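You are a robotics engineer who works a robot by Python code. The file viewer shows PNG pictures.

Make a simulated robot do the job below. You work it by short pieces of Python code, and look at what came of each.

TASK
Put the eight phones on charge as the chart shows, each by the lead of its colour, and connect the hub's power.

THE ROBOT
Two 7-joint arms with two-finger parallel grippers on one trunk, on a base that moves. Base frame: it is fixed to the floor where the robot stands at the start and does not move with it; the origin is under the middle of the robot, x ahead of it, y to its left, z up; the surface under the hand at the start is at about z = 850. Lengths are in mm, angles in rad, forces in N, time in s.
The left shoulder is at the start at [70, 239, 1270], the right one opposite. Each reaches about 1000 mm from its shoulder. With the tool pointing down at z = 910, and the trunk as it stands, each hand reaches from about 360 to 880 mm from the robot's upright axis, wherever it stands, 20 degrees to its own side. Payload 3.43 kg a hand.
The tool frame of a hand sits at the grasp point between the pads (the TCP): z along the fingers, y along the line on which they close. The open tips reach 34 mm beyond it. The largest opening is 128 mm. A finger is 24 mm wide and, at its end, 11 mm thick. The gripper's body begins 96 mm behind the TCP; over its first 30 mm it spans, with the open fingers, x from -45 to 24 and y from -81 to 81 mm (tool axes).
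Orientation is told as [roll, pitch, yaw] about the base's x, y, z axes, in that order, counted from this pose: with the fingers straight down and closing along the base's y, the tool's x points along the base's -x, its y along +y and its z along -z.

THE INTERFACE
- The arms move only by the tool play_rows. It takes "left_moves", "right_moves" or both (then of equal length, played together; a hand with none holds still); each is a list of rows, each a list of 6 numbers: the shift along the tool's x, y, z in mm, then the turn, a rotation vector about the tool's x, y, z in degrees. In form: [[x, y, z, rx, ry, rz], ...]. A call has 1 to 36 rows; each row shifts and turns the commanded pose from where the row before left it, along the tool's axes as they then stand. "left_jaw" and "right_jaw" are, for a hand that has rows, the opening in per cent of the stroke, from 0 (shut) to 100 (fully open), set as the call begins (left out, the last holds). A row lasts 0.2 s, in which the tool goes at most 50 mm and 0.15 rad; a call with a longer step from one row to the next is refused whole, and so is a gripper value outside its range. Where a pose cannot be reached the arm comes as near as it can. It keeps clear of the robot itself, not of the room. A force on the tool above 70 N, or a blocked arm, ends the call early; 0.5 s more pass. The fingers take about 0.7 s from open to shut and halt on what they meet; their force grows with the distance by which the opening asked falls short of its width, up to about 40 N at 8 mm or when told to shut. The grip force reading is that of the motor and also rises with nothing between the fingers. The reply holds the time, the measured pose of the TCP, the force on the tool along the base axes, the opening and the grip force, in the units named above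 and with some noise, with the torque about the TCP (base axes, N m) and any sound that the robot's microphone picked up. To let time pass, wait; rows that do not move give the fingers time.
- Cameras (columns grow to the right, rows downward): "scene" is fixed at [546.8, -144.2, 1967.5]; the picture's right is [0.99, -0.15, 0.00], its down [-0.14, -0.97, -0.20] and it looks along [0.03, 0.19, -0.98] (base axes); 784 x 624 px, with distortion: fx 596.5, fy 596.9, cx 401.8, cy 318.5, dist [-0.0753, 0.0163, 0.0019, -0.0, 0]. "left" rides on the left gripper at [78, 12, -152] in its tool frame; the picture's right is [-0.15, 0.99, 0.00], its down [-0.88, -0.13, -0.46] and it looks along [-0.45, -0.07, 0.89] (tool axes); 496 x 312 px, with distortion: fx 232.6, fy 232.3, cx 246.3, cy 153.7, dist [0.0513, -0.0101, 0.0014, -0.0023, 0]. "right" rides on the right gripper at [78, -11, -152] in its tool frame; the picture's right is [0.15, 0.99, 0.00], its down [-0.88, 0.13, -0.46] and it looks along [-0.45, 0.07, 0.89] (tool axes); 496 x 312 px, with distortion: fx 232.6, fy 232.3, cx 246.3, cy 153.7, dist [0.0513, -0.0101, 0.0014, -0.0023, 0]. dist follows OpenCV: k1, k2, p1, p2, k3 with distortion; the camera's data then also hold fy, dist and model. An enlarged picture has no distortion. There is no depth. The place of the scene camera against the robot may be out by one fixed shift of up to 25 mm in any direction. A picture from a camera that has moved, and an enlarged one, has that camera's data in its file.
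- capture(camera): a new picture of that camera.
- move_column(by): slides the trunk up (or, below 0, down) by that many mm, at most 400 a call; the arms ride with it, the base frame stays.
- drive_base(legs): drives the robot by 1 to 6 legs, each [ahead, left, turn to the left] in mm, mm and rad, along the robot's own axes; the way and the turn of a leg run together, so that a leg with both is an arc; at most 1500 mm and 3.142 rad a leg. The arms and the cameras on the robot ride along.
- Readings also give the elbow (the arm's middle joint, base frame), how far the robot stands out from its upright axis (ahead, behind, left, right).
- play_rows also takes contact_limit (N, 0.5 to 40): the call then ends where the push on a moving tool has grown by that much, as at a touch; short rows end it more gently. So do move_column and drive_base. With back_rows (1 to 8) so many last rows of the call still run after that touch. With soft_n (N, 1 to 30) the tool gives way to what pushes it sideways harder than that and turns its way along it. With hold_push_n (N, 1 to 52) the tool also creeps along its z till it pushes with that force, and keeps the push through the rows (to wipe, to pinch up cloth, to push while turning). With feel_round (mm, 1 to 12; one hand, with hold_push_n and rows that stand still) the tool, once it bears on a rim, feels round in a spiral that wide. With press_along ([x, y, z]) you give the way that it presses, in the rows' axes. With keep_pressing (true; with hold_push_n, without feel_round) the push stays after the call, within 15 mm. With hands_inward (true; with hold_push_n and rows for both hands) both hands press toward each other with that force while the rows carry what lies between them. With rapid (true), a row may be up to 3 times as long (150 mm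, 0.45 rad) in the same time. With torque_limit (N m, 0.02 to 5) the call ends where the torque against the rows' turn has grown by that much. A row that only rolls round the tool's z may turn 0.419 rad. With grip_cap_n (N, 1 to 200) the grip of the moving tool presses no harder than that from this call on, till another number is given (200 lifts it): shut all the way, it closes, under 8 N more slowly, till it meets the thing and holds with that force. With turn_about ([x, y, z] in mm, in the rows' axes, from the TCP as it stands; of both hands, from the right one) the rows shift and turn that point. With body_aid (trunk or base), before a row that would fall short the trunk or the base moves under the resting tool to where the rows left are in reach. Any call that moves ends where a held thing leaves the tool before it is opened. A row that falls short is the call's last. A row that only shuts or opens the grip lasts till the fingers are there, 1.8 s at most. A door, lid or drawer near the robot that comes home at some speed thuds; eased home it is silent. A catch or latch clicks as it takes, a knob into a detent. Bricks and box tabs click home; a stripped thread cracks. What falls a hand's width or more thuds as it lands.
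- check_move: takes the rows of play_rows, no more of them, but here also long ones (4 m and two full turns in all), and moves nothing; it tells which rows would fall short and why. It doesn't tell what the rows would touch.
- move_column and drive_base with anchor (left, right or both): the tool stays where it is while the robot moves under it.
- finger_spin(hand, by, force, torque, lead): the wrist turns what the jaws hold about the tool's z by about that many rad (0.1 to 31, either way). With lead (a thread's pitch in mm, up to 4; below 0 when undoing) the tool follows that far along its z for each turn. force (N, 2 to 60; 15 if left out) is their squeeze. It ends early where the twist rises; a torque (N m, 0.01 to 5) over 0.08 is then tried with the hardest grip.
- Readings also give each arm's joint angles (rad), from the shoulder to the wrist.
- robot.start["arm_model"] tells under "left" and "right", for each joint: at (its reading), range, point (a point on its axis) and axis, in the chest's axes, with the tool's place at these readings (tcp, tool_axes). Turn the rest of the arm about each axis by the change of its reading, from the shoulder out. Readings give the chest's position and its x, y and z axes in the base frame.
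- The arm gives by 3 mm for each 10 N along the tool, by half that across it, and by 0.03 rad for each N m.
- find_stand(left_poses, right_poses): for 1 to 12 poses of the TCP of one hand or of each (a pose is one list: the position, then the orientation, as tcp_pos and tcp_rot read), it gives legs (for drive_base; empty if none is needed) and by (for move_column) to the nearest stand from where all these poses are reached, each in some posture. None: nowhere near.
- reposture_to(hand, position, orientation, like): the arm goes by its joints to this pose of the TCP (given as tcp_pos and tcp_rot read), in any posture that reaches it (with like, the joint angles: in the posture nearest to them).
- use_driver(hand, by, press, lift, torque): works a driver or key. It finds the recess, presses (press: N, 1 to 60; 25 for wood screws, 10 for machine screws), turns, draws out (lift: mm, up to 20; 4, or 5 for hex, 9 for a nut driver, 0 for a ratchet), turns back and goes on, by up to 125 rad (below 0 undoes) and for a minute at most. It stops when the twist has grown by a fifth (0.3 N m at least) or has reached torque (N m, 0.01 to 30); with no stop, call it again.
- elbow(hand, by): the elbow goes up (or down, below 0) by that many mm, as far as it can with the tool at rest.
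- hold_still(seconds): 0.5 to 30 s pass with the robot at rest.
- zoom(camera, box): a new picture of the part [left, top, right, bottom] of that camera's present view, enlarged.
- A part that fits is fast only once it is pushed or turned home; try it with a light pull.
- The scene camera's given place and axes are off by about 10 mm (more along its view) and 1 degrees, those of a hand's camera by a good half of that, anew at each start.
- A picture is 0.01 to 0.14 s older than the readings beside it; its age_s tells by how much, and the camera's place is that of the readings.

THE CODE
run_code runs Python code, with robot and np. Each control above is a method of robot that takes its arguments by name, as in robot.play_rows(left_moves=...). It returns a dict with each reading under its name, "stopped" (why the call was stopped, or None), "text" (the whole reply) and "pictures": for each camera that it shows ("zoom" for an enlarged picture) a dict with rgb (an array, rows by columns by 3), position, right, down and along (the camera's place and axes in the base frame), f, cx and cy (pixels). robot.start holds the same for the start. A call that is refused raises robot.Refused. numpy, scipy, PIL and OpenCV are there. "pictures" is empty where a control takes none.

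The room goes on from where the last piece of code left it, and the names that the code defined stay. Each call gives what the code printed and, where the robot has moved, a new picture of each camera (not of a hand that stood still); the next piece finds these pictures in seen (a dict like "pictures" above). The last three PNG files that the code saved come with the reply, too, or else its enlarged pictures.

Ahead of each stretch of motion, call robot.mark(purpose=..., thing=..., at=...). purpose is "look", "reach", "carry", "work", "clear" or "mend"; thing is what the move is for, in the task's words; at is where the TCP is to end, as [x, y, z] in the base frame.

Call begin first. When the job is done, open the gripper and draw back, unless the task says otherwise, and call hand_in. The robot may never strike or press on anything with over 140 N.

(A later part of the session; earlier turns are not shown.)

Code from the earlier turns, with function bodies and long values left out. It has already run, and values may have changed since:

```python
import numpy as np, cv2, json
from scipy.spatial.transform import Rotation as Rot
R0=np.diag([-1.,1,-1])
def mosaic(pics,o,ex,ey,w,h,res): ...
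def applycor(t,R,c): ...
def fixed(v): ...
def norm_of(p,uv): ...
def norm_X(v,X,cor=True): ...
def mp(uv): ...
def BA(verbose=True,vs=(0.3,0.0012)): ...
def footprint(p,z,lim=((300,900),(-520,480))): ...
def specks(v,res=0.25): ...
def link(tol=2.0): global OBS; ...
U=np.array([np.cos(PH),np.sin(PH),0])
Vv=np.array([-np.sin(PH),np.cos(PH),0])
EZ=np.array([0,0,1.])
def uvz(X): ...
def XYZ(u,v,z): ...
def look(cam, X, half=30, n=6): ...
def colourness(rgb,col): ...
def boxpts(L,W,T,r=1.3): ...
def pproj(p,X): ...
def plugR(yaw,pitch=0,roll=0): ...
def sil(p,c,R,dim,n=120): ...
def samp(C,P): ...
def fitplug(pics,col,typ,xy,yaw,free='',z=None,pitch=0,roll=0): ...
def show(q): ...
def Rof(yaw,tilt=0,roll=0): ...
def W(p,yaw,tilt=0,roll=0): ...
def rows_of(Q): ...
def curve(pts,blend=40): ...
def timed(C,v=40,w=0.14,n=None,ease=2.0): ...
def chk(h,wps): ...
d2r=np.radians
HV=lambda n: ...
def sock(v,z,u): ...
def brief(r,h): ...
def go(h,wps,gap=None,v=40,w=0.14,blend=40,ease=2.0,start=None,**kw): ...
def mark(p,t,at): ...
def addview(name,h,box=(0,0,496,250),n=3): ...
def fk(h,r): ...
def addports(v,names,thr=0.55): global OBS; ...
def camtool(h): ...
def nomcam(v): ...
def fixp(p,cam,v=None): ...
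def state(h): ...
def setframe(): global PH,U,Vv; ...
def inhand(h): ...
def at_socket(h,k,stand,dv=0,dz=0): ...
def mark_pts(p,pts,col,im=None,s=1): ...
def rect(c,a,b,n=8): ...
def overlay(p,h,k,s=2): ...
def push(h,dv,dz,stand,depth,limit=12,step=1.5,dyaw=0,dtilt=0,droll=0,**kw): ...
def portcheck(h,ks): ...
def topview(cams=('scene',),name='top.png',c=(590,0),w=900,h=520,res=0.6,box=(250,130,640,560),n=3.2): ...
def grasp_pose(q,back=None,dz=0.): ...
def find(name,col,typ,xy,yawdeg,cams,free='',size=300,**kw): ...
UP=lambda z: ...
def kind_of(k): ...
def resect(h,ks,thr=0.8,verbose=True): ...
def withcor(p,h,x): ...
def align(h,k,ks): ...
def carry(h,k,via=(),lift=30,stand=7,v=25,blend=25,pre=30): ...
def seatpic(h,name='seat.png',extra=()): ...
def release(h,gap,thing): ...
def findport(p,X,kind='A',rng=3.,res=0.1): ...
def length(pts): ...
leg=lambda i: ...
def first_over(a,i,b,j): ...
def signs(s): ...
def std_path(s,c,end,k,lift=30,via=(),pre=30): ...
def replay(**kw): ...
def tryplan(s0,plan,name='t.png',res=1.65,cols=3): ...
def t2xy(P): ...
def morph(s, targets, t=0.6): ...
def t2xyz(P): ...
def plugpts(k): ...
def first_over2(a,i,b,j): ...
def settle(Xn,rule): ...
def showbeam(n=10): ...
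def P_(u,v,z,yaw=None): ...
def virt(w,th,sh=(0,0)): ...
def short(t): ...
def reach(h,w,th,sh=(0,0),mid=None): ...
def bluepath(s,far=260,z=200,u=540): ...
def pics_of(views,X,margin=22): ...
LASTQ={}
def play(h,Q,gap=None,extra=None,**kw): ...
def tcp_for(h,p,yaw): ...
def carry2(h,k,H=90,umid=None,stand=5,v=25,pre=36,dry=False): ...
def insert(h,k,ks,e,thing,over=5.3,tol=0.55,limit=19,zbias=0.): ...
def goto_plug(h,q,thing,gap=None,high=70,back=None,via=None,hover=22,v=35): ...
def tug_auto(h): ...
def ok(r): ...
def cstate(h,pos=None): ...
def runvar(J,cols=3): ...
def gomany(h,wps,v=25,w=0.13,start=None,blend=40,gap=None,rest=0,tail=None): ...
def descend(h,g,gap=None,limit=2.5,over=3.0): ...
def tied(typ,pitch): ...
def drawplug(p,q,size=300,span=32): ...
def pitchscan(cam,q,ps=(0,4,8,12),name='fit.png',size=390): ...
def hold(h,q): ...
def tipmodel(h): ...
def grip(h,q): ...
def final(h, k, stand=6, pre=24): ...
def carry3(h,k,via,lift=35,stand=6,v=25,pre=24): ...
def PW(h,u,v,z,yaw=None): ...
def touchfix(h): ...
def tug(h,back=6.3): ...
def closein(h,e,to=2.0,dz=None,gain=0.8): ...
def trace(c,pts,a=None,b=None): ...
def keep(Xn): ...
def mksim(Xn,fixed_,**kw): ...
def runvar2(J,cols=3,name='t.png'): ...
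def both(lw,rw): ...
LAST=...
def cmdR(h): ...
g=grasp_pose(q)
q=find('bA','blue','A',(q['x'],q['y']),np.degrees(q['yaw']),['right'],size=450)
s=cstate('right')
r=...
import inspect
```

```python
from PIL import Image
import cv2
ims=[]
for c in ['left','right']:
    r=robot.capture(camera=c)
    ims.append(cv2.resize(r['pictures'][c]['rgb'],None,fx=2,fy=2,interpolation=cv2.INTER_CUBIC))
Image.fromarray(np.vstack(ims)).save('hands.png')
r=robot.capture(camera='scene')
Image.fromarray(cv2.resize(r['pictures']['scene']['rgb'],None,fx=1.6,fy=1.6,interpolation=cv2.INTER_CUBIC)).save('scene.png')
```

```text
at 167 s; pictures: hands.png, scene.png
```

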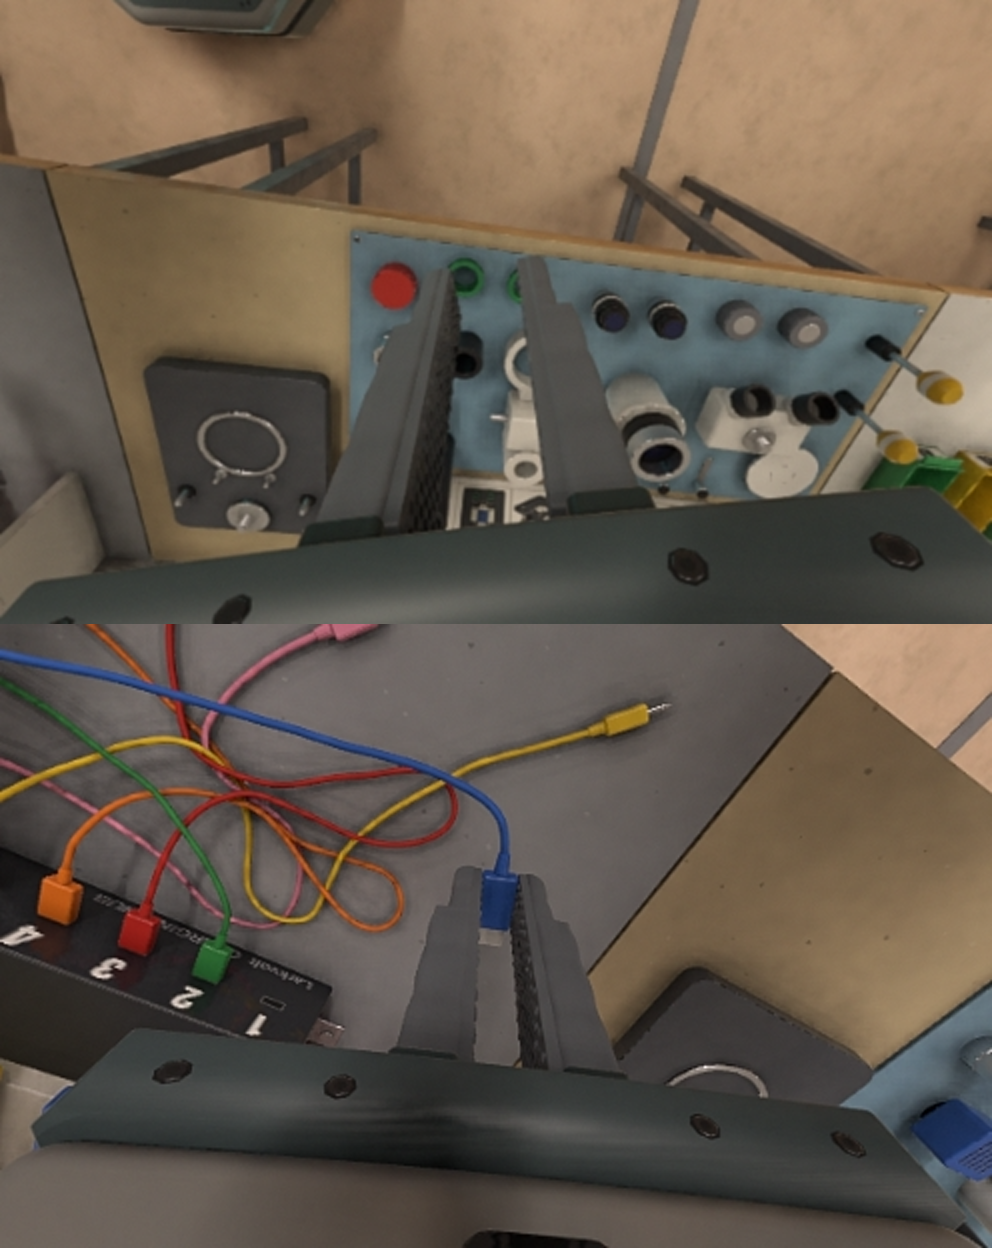

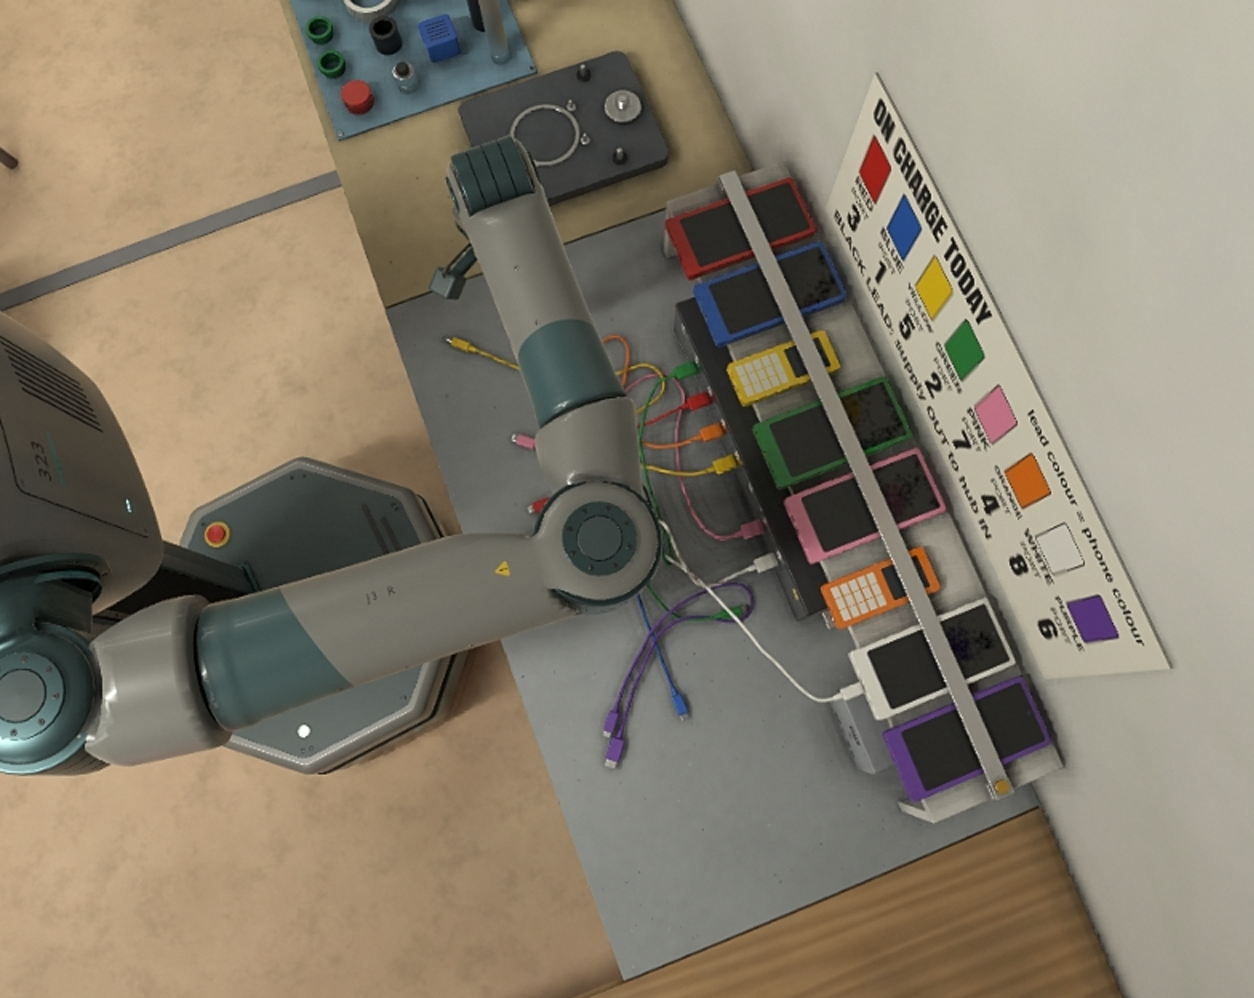

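```python
s=cstate('right'); print(s, uvz(s[:3]))
e=s.copy(); e[:3]+=Vv*135
mark('carry','blue lead',e[:3])
Q=timed(curve([s,e],40),5,0.1,ease=1.0); print(len(Q))
r=play('right',Q,contact_limit=3.0)
print(r['stopped'], r['right_force'], r['right_tcp_pos'], r['right_elbow'])
topview()
```

```text
[496.1  322.3  988.9    0.61   0.     0.  ] [556.06 201.97 988.9 ]
30
t 173.8 stop None | pos [465.1, 452.4, 987.6] rot [-0.001, -0.005, 0.604] F [-0.4, 0.1, -0.4] M [-0.03, 0.02, -0.01] gap 14.8 grip 39.6 | right joints allow a turn about the tool's z of: [5.061, -0.873]
   err [-0.52 -1.41 -1.3 ] [-0.39  0.17 -0.06]
None [-0.4, 0.1, -0.4] [465.1, 452.4, 987.6] [495.2, 110.5, 1220.4]
at 174 s; pictures: scene, right, top.png
```

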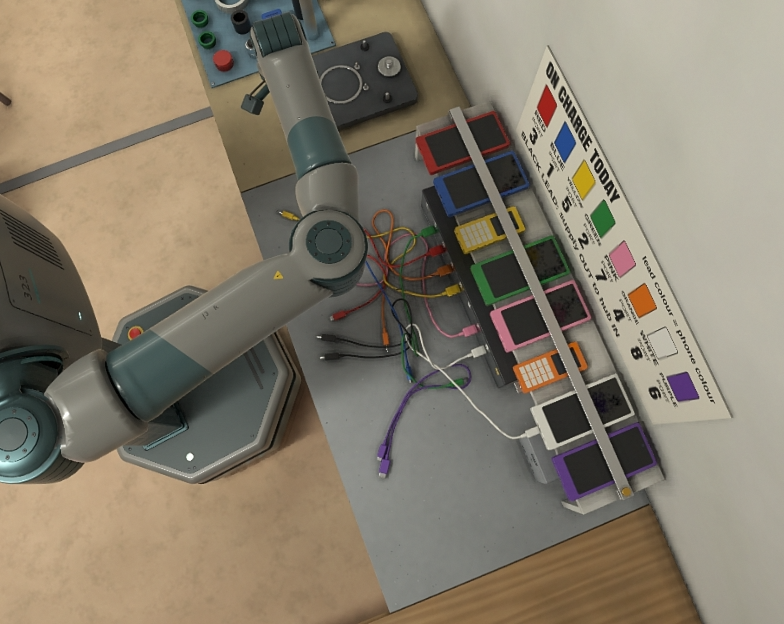

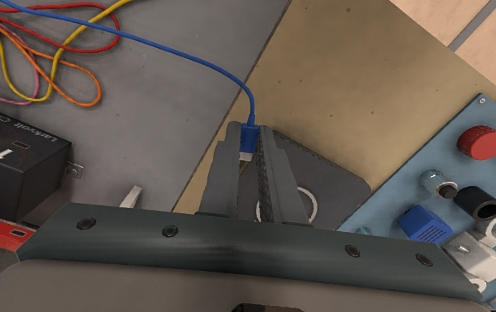

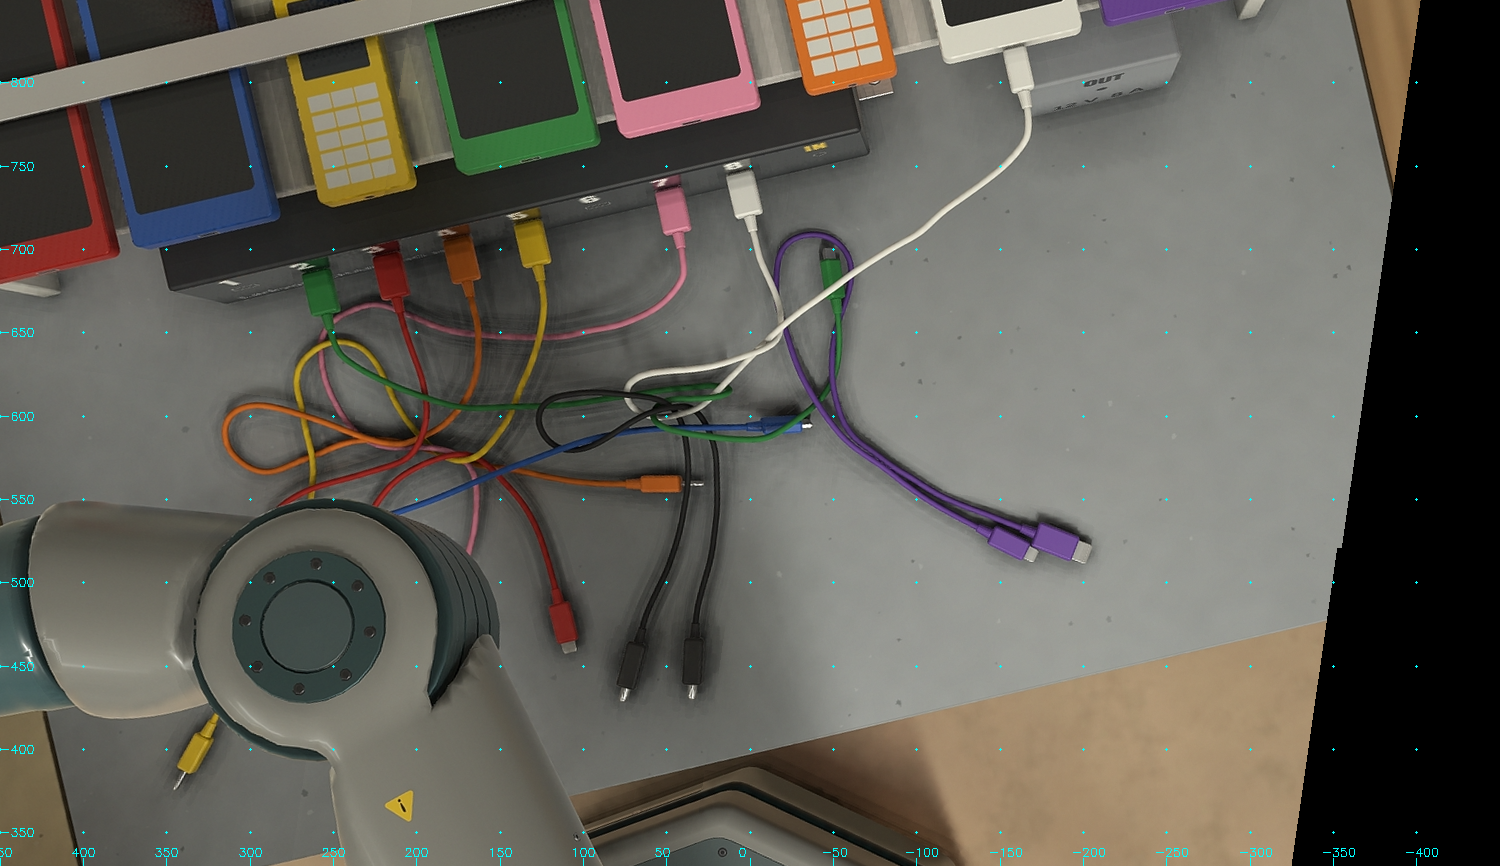

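```python
topview(c=(600,40),w=260,h=170,res=0.18,box=(370,275,470,395),n=6)
z=robot.zoom(camera='scene',box=[365,280,465,390])
Image.fromarray(z['pictures']['zoom']['rgb']).rotate(90,expand=True).resize((1100,1000),Image.LANCZOS).save('z.png')
print(z['pictures']['zoom']['rgb'].shape)
```

```text
(630, 784, 3)
at 174 s; pictures: top.png, z.png
```

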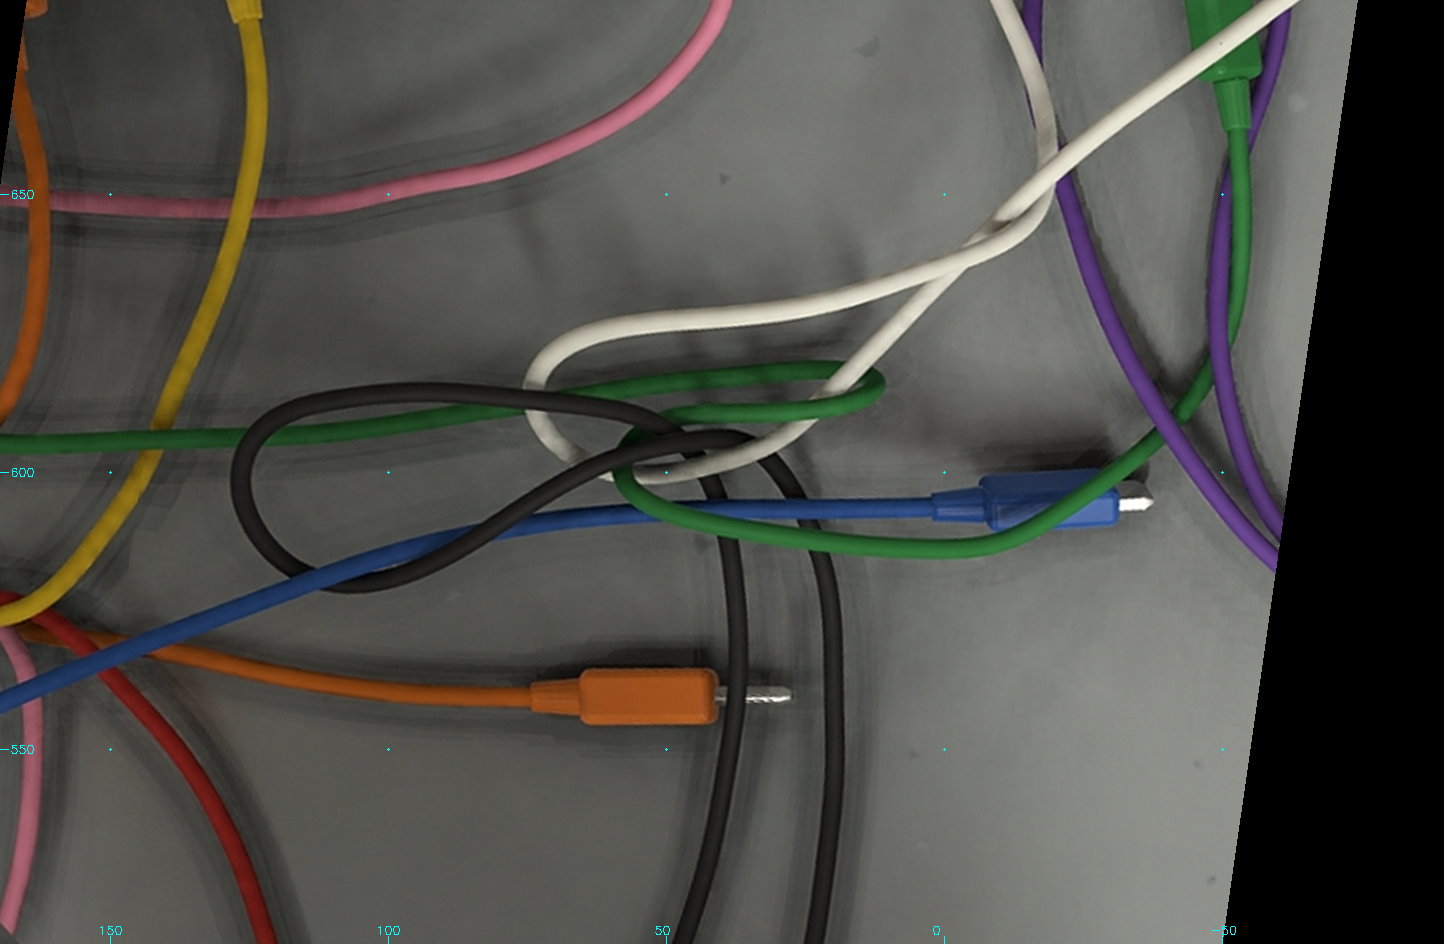

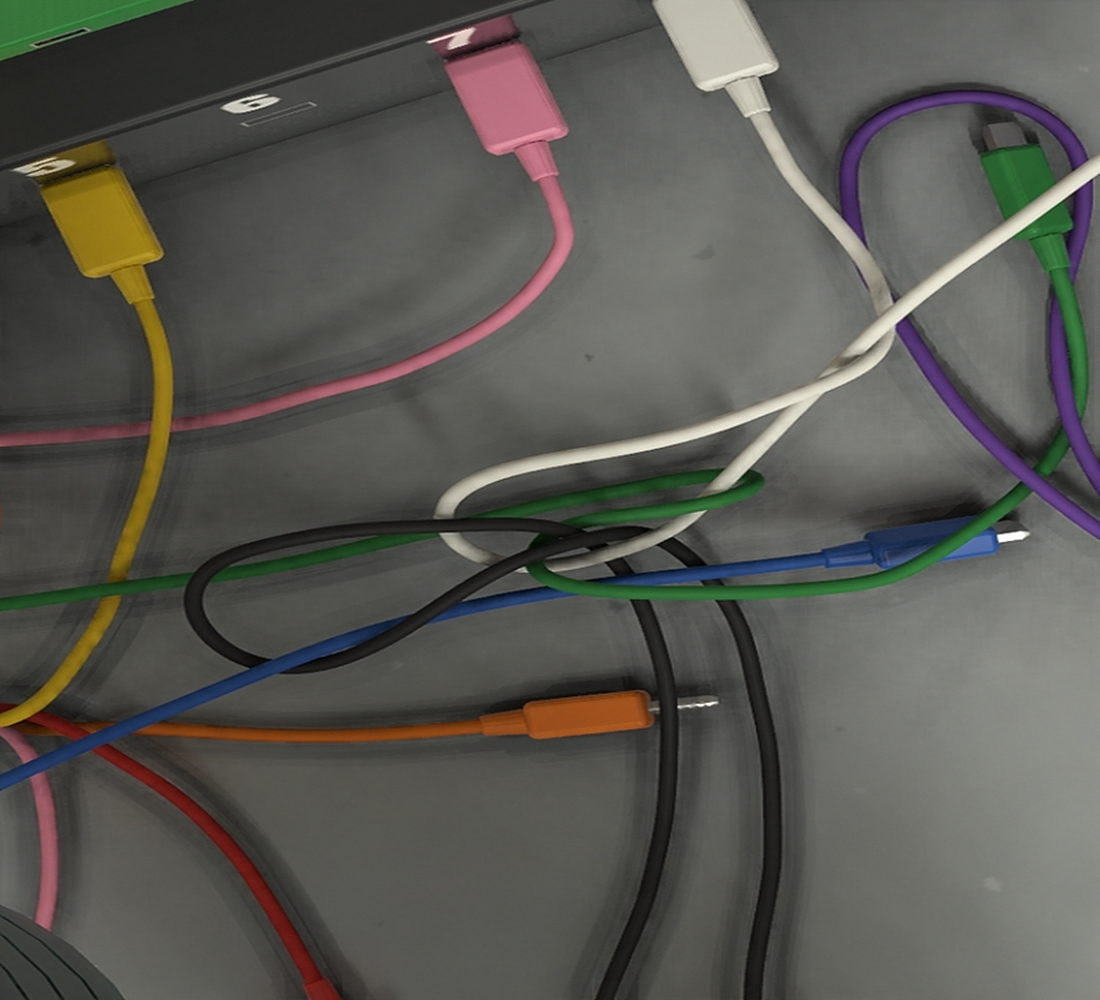

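```python
s=cstate('right',LASTQ['right']); print(s, uvz(s[:3]))
e=s.copy(); e[:3]+=Vv*125-U*15+EZ*20
e2=s.copy(); e2[:3]+=Vv*175-U*40+EZ*70
for ee in (e,e2):
    print(robot.check_move(right_moves=rows_of(timed(curve([s,ee],40),20,0.1,ease=1.0)))['text'][:300])
mark('carry','blue lead',e[:3])
Q=timed(curve([s,e],40),5,0.1,ease=1.0); print(len(Q))
r=play('right',Q,contact_limit=3.0)
print(r['stopped'], r['right_force'], r['right_tcp_pos'], r['right_elbow'])
topview(c=(570,120),w=480,h=300,res=0.32,box=(320,215,470,395),n=4.5)
```

```text
[465.62 453.81 988.9    0.61   0.     0.  ] [556.06 336.97 988.9 ]
every row is in reach
right hand would fall short: row 9, 10, 11 (row 9: joint 2 at its end (1 is at the shoulder); short by 19.0 mm and 0.0 rad; no clear posture reaches the last pose from here; it does with the base 71.0 mm ahead and 71.0 to the left; it does with the tool turned by [0.262, -0.052, 0.0] rad about the b
28
t 179.8 stop None | pos [424.8, 572.6, 1008.7] rot [-0.003, -0.002, 0.607] F [0.1, -0.6, -0.7] M [-0.01, 0.01, 0.02] gap 14.8 grip 40.0 | right joints allow a turn about the tool's z of: [5.061, -0.873]
   err [ 2.02  0.4  -0.2 ] [-0.22 -0.   -0.17]
None [0.1, -0.6, -0.7] [424.8, 572.6, 1008.7] [411.2, 227.2, 1240.6]
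at 180 s; pictures: scene, right, top.png
```

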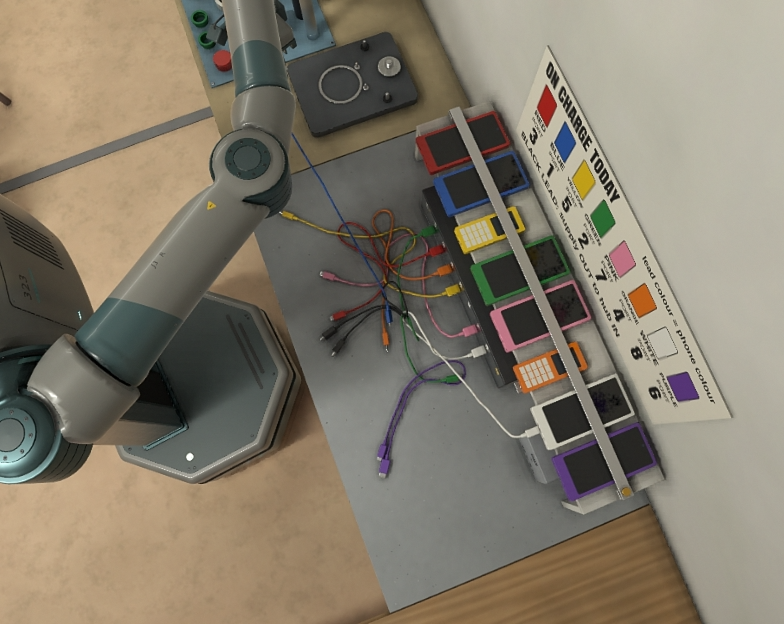

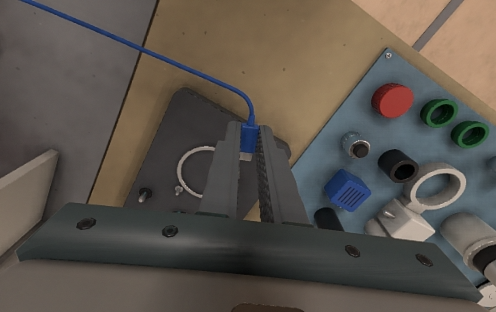

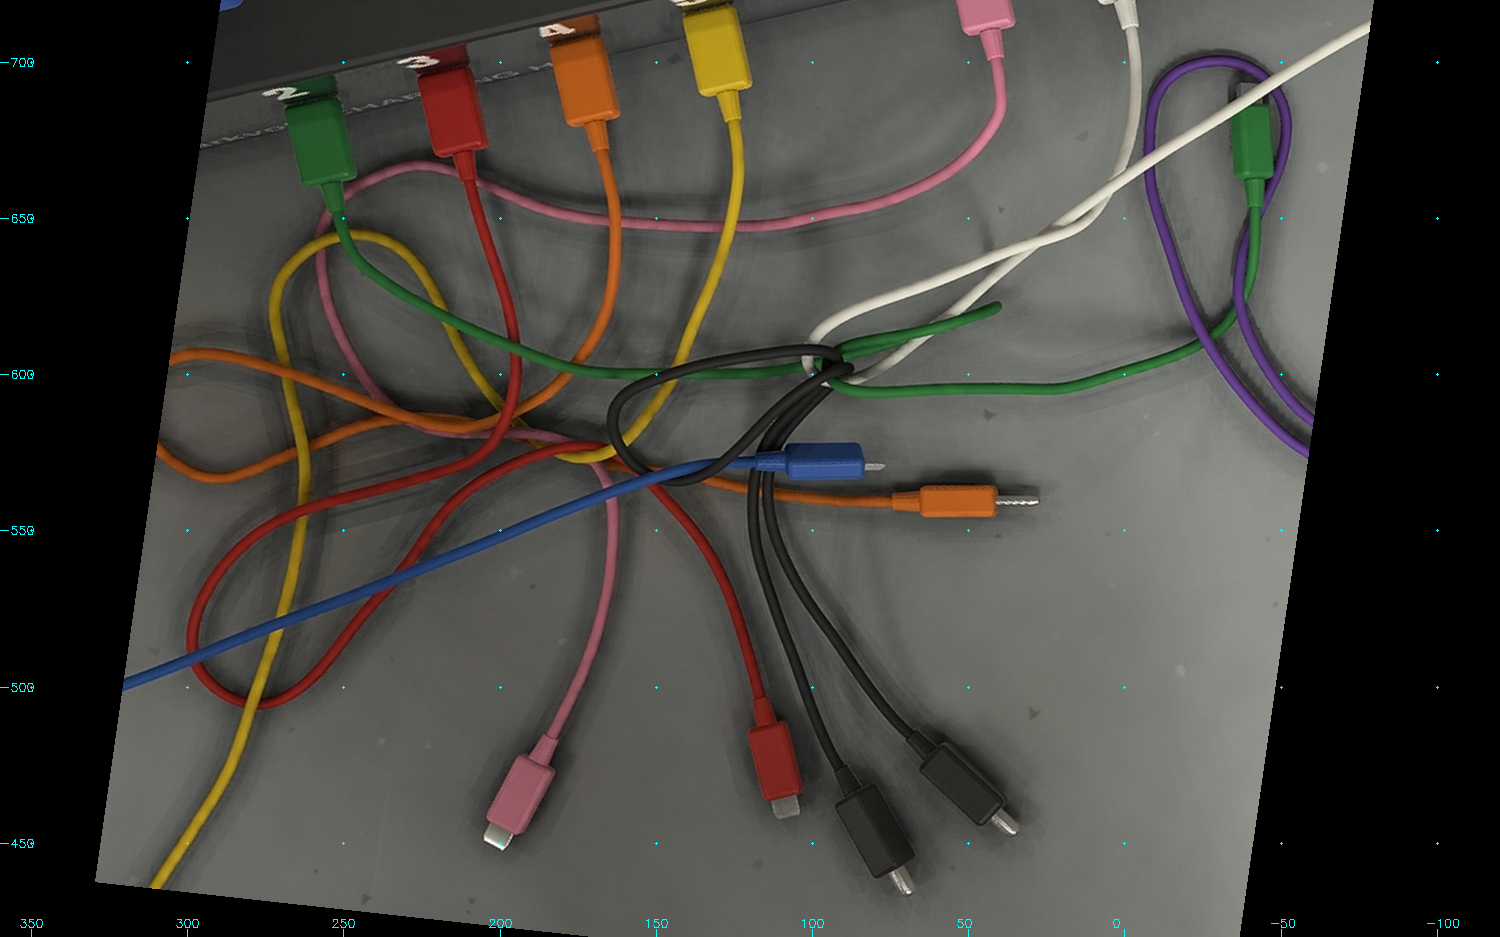

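```python
s=cstate('right',LASTQ['right']); print(s, uvz(s[:3]), LAST['right_joint angles'])
K=np.array([590,110,870.])
for du,dv,dz in [(0,70,0),(20,70,0),(10,50,60),(0,40,100),(20,50,100),(0,30,130),(30,60,60),(0,20,160)]:
    e=s.copy(); e[:3]+=Vv*dv+U*du+EZ*dz
    print((du,dv,dz),e[:3].round(),'gain %.0f'%(np.linalg.norm(e[:3]-K-[20,15,27])-np.linalg.norm(s[:3]-K-[20,15,27])),robot.check_move(right_moves=rows_of(timed(curve([s,e],40),20,0.1,ease=1.0)))['text'][:200])
z=robot.zoom(camera='scene',box=[350,265,440,355])
Image.fromarray(z['pictures']['zoom']['rgb']).rotate(90,expand=True).resize((1000,1200),Image.LANCZOS).save('z.png')
z=robot.zoom(camera='scene',box=[150,0,450,200])
Image.fromarray(z['pictures']['zoom']['rgb']).save('z2.png')
```

```text
[ 422.78  572.2  1008.9     0.61    0.      0.  ] [ 541.06  461.97 1008.9 ] [1.504, -0.398, -1.511, 0.89, -1.677, 1.595, -2.117]
(0, 70, 0) [ 407.  640. 1009.] gain 68 right hand would fall short: row 1, 2, 3, 4, 5 (row 1: joint 2 at its end (1 is at the shoulder); short by 8.0 mm and 0.0 rad; no clear posture reaches the last pose from here; it does with the base 7
(20, 70, 0) [ 426.  645. 1009.] gain 65 right hand would fall short: row 1, 2, 3, 4, 5 (row 1: joint 2 at its end (1 is at the shoulder); short by 8.0 mm and 0.0 rad; no clear posture reaches the last pose from here; it does with the base 7
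(10, 50, 60) [ 421.  623. 1069.] gain 62 right hand would fall short: row 1, 2, 3, 4, 5 (row 1: joint 2 at its end (1 is at the shoulder); short by 9.0 mm and 0.0 rad; no clear posture reaches the last pose from here; it does with the base 7
(0, 40, 100) [ 414.  611. 1109.] gain 68 right hand would fall short: row 1, 2, 3, 4, 5, 6, 7 (row 1: joint 2 at its end (1 is at the shoulder); short by 5.0 mm and 0.0 rad; no clear posture reaches the last pose from here; it does with the 
(20, 50, 100) [ 431.  625. 1109.] gain 75 right hand would fall short: row 1, 2, 3, 4, 5, 6, 7 (row 1: joint 2 at its end (1 is at the shoulder); short by 7.0 mm and 0.0 rad; no clear posture reaches the last pose from here; it does with the 
(0, 30, 130) [ 416.  601. 1139.] gain 71 right hand would fall short: row 2, 3, 4, 5, 6, 7, 8 (row 2: joint 2 at its end (1 is at the shoulder); short by 20.0 mm and 0.0 rad; no clear posture reaches the last pose from here; it does with the
(30, 60, 60) [ 438.  637. 1069.] gain 70 right hand would fall short: row 1, 2, 3, 4, 5, 6 (row 1: joint 2 at its end (1 is at the shoulder); short by 8.0 mm and 0.0 rad; no clear posture reaches the last pose from here; it does with the bas
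(0, 20, 160) [ 418.  592. 1169.] gain 76 right hand would fall short: row 2, 3, 4, 5, 6, 7, 8, 9 (row 2: joint 2 at its end (1 is at the shoulder); short by 9.0 mm and 0.0 rad; no clear posture reaches the last pose from here; it does with t
at 180 s; pictures: scene, z.png, z2.png
```

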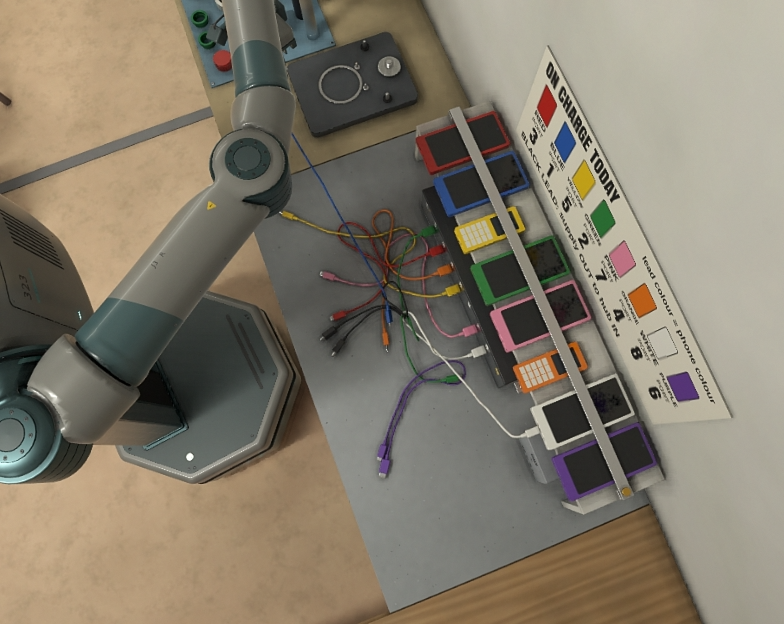

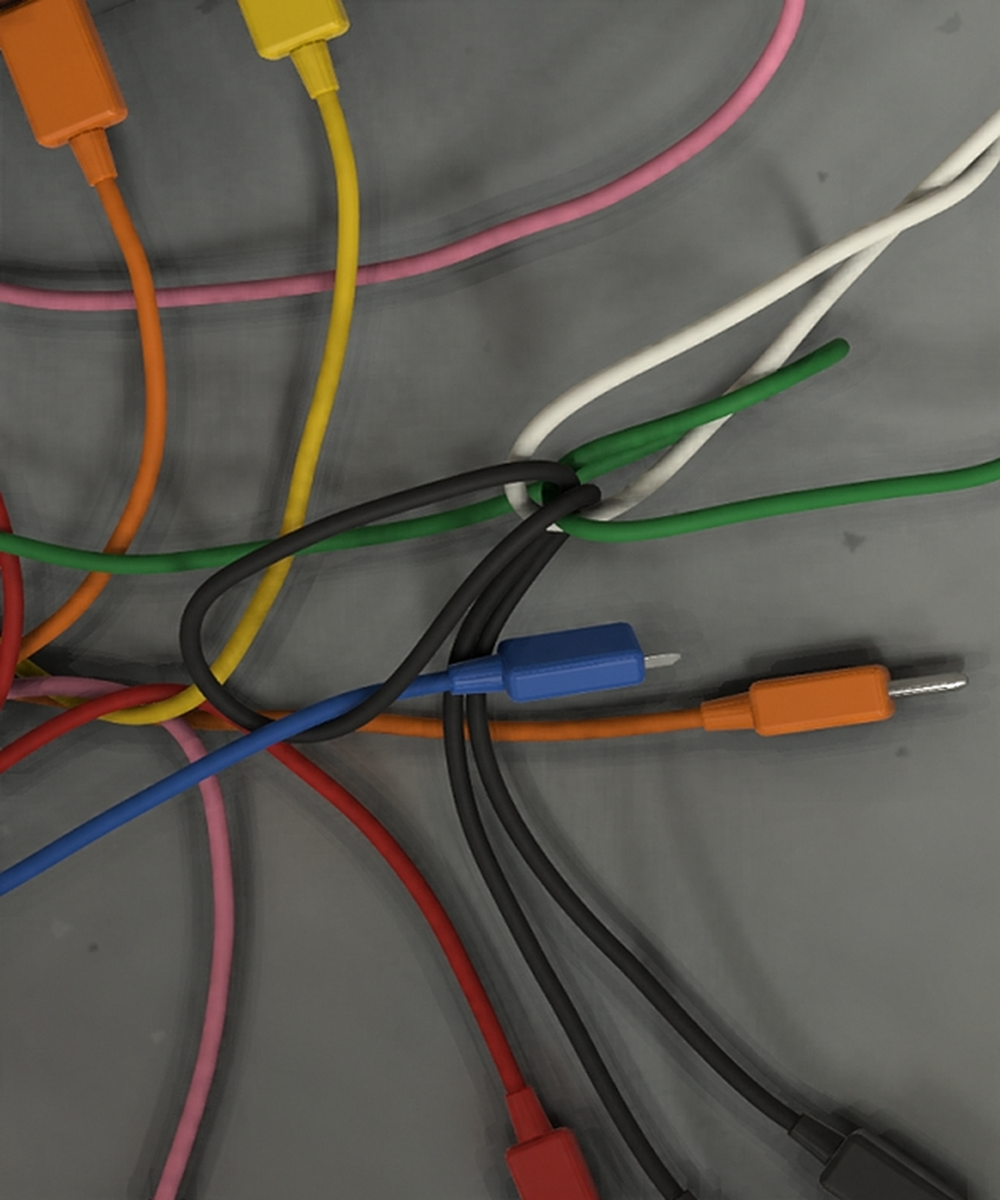

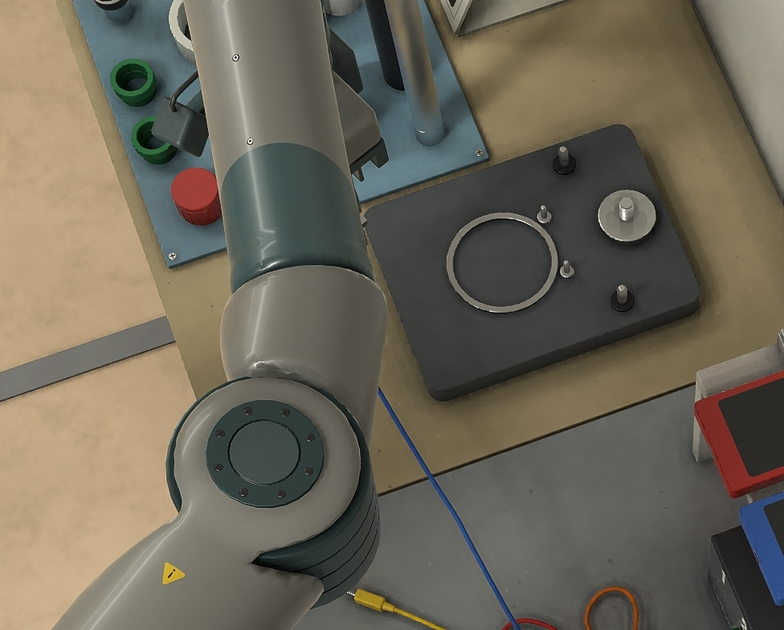

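```python
s=cstate('right',LASTQ['right'])
def fromR(p,R,yref):
    e=Rot.from_matrix(R@R0).as_euler('xyz'); y=e[2]+2*np.pi*np.round((yref-e[2])/(2*np.pi)); return np.r_[p,y,-e[1],e[0]]
Rc=Rof(*s[3:]); print(fromR(s[:3],Rc,s[3])-s)
ax=np.array([np.cos(d2r(20)),np.sin(d2r(20)),0])
Rl=Rot.from_rotvec(ax*d2r(19)).as_matrix()
wr=s[:3]+[0,0,250]
e=fromR(wr+Rl@(s[:3]-wr)+EZ*5,Rl@Rc,s[3]); print(e, e[:3]-s[:3])
Q=timed(curve([s,e],40),4.5,0.1,ease=1.0); print(len(Q))
ck=robot.check_move(right_moves=rows_of(Q))['text']; print(ck)
if 'every row' in ck:
    mark('carry','blue lead',e[:3])
    r=play('right',Q,contact_limit=3.0)
    print(r['stopped'], r['right_force'], r['right_tcp_pos'], r['right_elbow'])
    topview(c=(570,120),w=480,h=300,res=0.32,box=(320,215,470,395),n=4.5)
```

```text
[0. 0. 0. 0. 0. 0.]
[ 394.95  648.68 1027.52    0.6     0.09    0.32] [-27.84  76.48  18.62]
21
right hand would fall short: row 16 (row 16: joint 2 at its end (1 is at the shoulder); short by 7.0 mm and 0.017 rad; no clear posture reaches the last pose from here; it does with the base 100.0 mm ahead and 0.0 to the left; it does with the tool turned by [0.209, 0.14, 0.017] rad about the base axes; with body_aid the robot looks for a place from which the rows are in reach)
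at 180 s; pictures: scene
```

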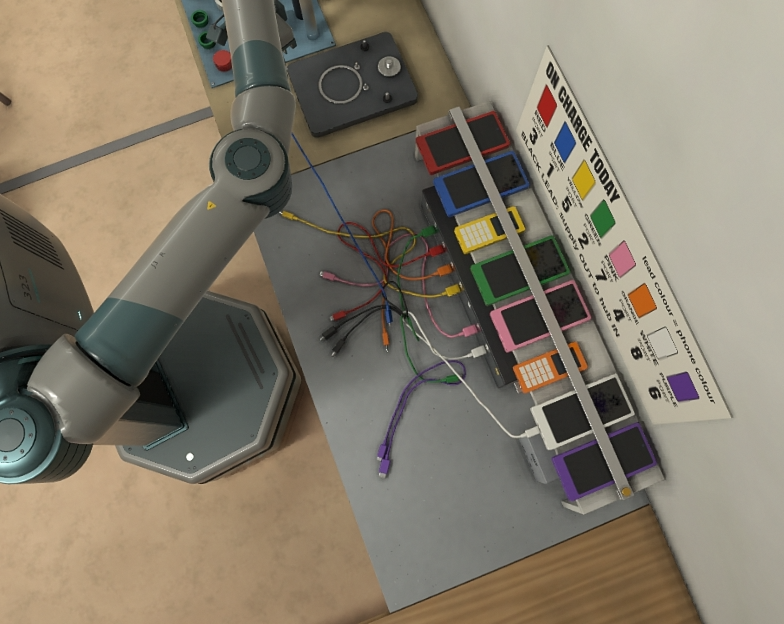

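```python
for ang in (22,25,28):
    Rl=Rot.from_rotvec(ax*d2r(ang)).as_matrix()
    e=fromR(s[:3]+[-28,76,26],Rl@Rc,s[3])
    Q=timed(curve([s,e],40),4.5,0.1,ease=1.0)
    ck=robot.check_move(right_moves=rows_of(Q))['text']; print(ang,ck[:150])
    if 'every row' in ck: break
if 'every row' in ck:
    mark('carry','blue lead',e[:3])
    r=play('right',Q,contact_limit=3.0)
    print(r['stopped'], r['right_force'], r['right_tcp_pos'], r['right_elbow'])
    topview(c=(570,120),w=480,h=300,res=0.32,box=(320,215,470,395),n=4.5)
```

```text
22 every row is in reach
t 184.4 stop None | pos [397.3, 647.3, 1035.0] rot [0.372, -0.094, 0.585] F [1.2, -2.0, 0.6] M [-0.07, -0.03, 0.03] gap 14.8 grip 40.0 | right joints allow a turn about the tool's z of: [5.061, -0.873]
   err [ 2.52 -0.9   0.1 ] [-0.39 -0.28 -0.01]
None [1.2, -2.0, 0.6] [397.3, 647.3, 1035.0] [412.2, 220.9, 1226.7]
at 185 s; pictures: scene, right, top.png
```

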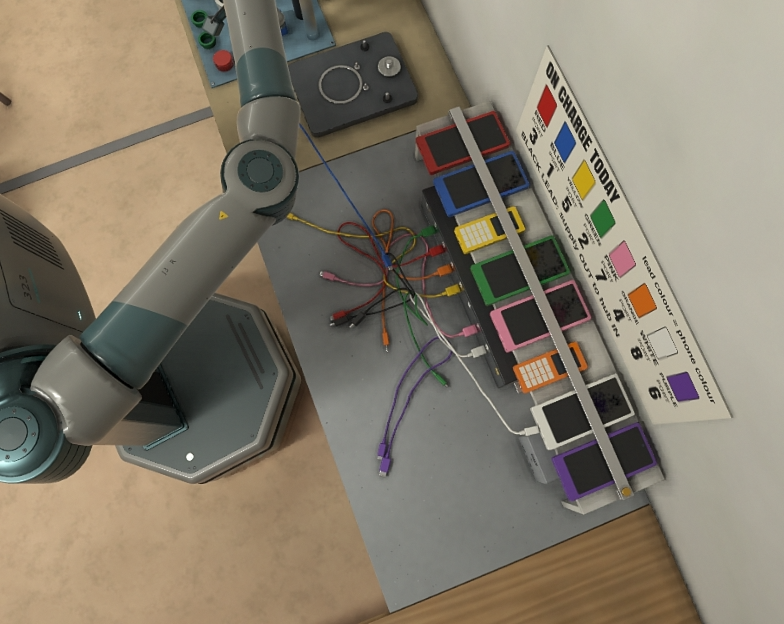

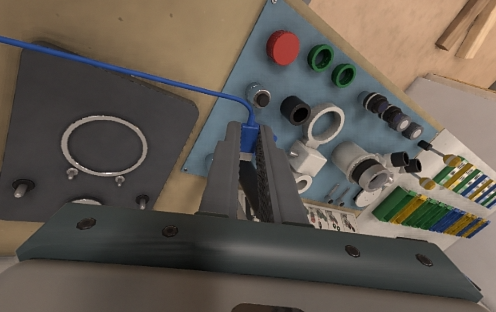

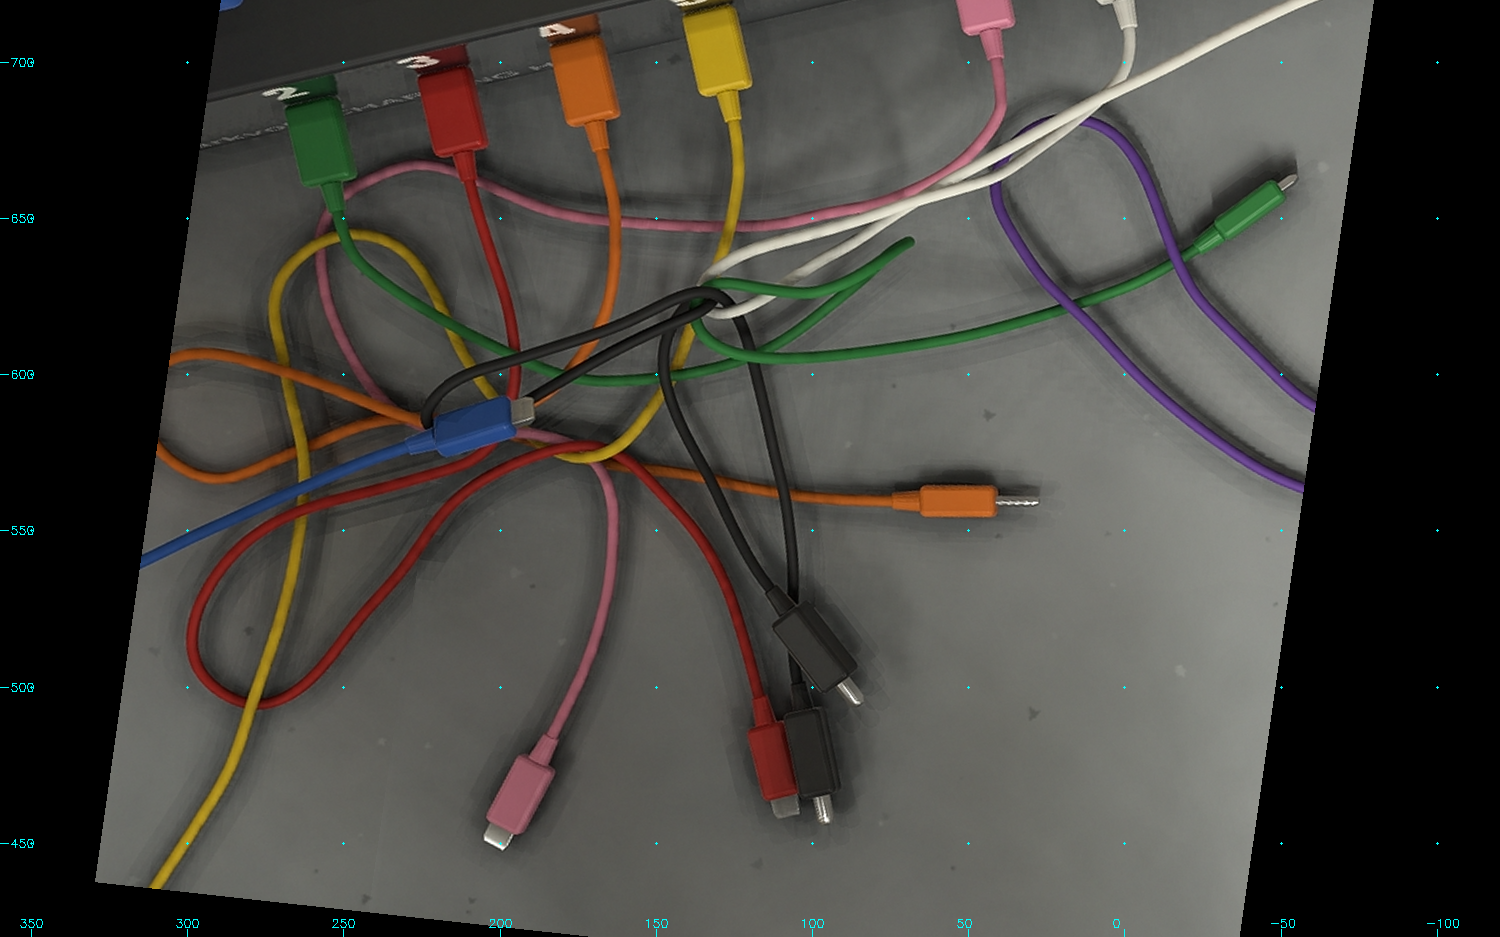

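```python
z=robot.zoom(camera='scene',box=[365,240,445,320])
Image.fromarray(z['pictures']['zoom']['rgb']).rotate(90,expand=True).save('z.png')
z=robot.zoom(camera='scene',box=[372,248,406,282])
Image.fromarray(np.clip(255*(z['pictures']['zoom']['rgb']/255.)**0.7,0,255).astype(np.uint8)).rotate(90,expand=True).save('z2.png')
z=robot.zoom(camera='scene',box=[440,320,570,450])
Image.fromarray(z['pictures']['zoom']['rgb']).rotate(90,expand=True).save('z3.png')
```

```text
at 185 s; pictures: z.png, z2.png, z3.png
```

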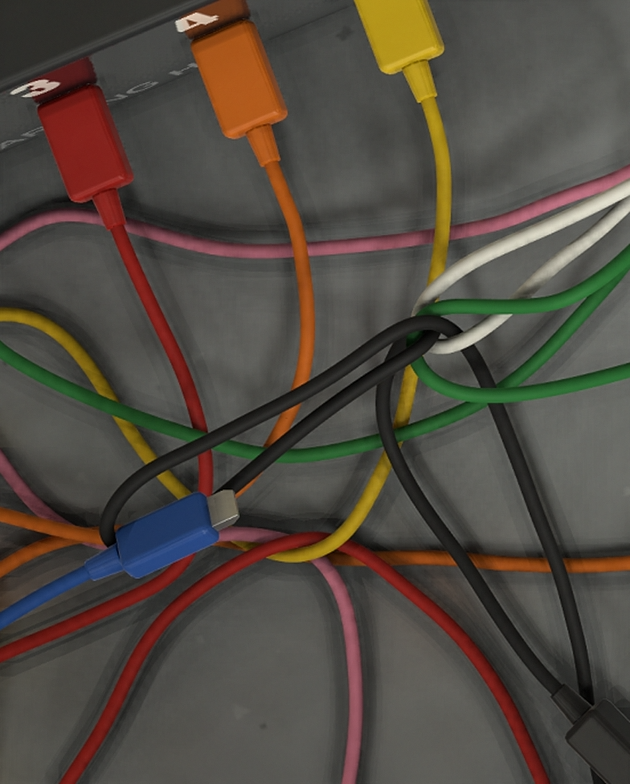

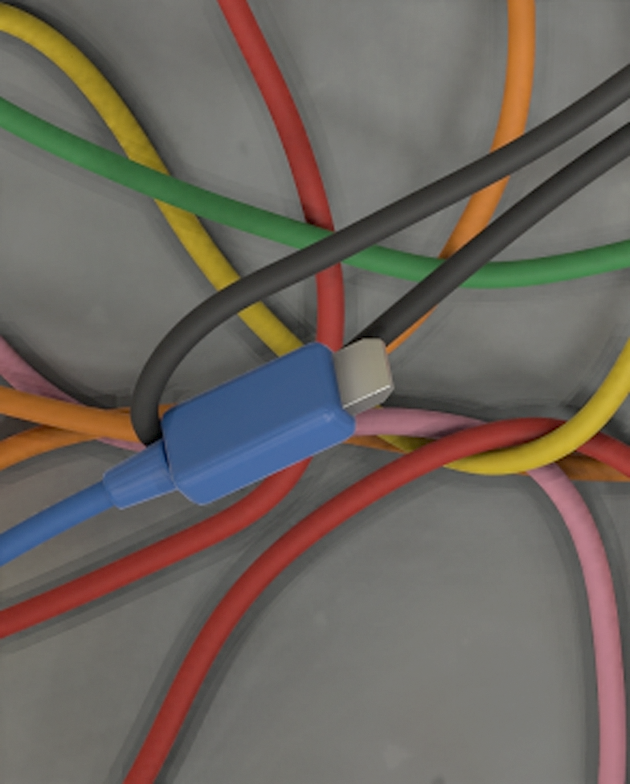

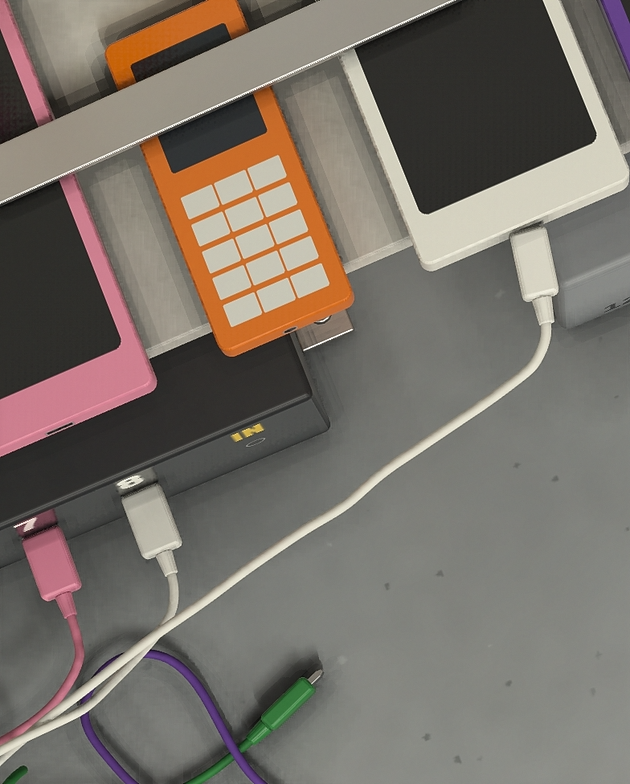

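```python
s=cstate('right',LASTQ['right'])
e=W(XYZ(560,425,0)*[1,1,0]+[0,0,1060],d2r(30)); print(e)
Q=timed(curve([s,e],40),16,0.1,ease=2.0)
ck=robot.check_move(right_moves=rows_of(Q))['text']; print(len(Q),ck[:150])
if 'every row' in ck:
    mark('carry','blue lead',e[:3])
    r=play('right',Q)
    print(r['stopped'], r['right_force'], r['right_tcp_pos'], r['right_elbow'])
    topview(c=(570,120),w=480,h=300,res=0.32,box=(320,215,470,395),n=4.5)
```

```text
[ 449.58  540.46 1060.      0.52    0.      0.  ]
11 every row is in reach
t 187.5 stop None | pos [450.0, 539.4, 1059.1] rot [-0.002, 0.004, 0.521] F [-0.2, 0.3, -0.1] M [0.01, -0.02, -0.02] gap 14.8 grip 40.2 | right joints allow a turn about the tool's z of: [5.061, -0.873]
   err [ 0.42 -1.06 -0.9 ] [-0.15 -0.23 -0.11]
None [-0.2, 0.3, -0.1] [450.0, 539.4, 1059.1] [440.2, 198.0, 1265.6]
at 188 s; pictures: scene, right, top.png
```

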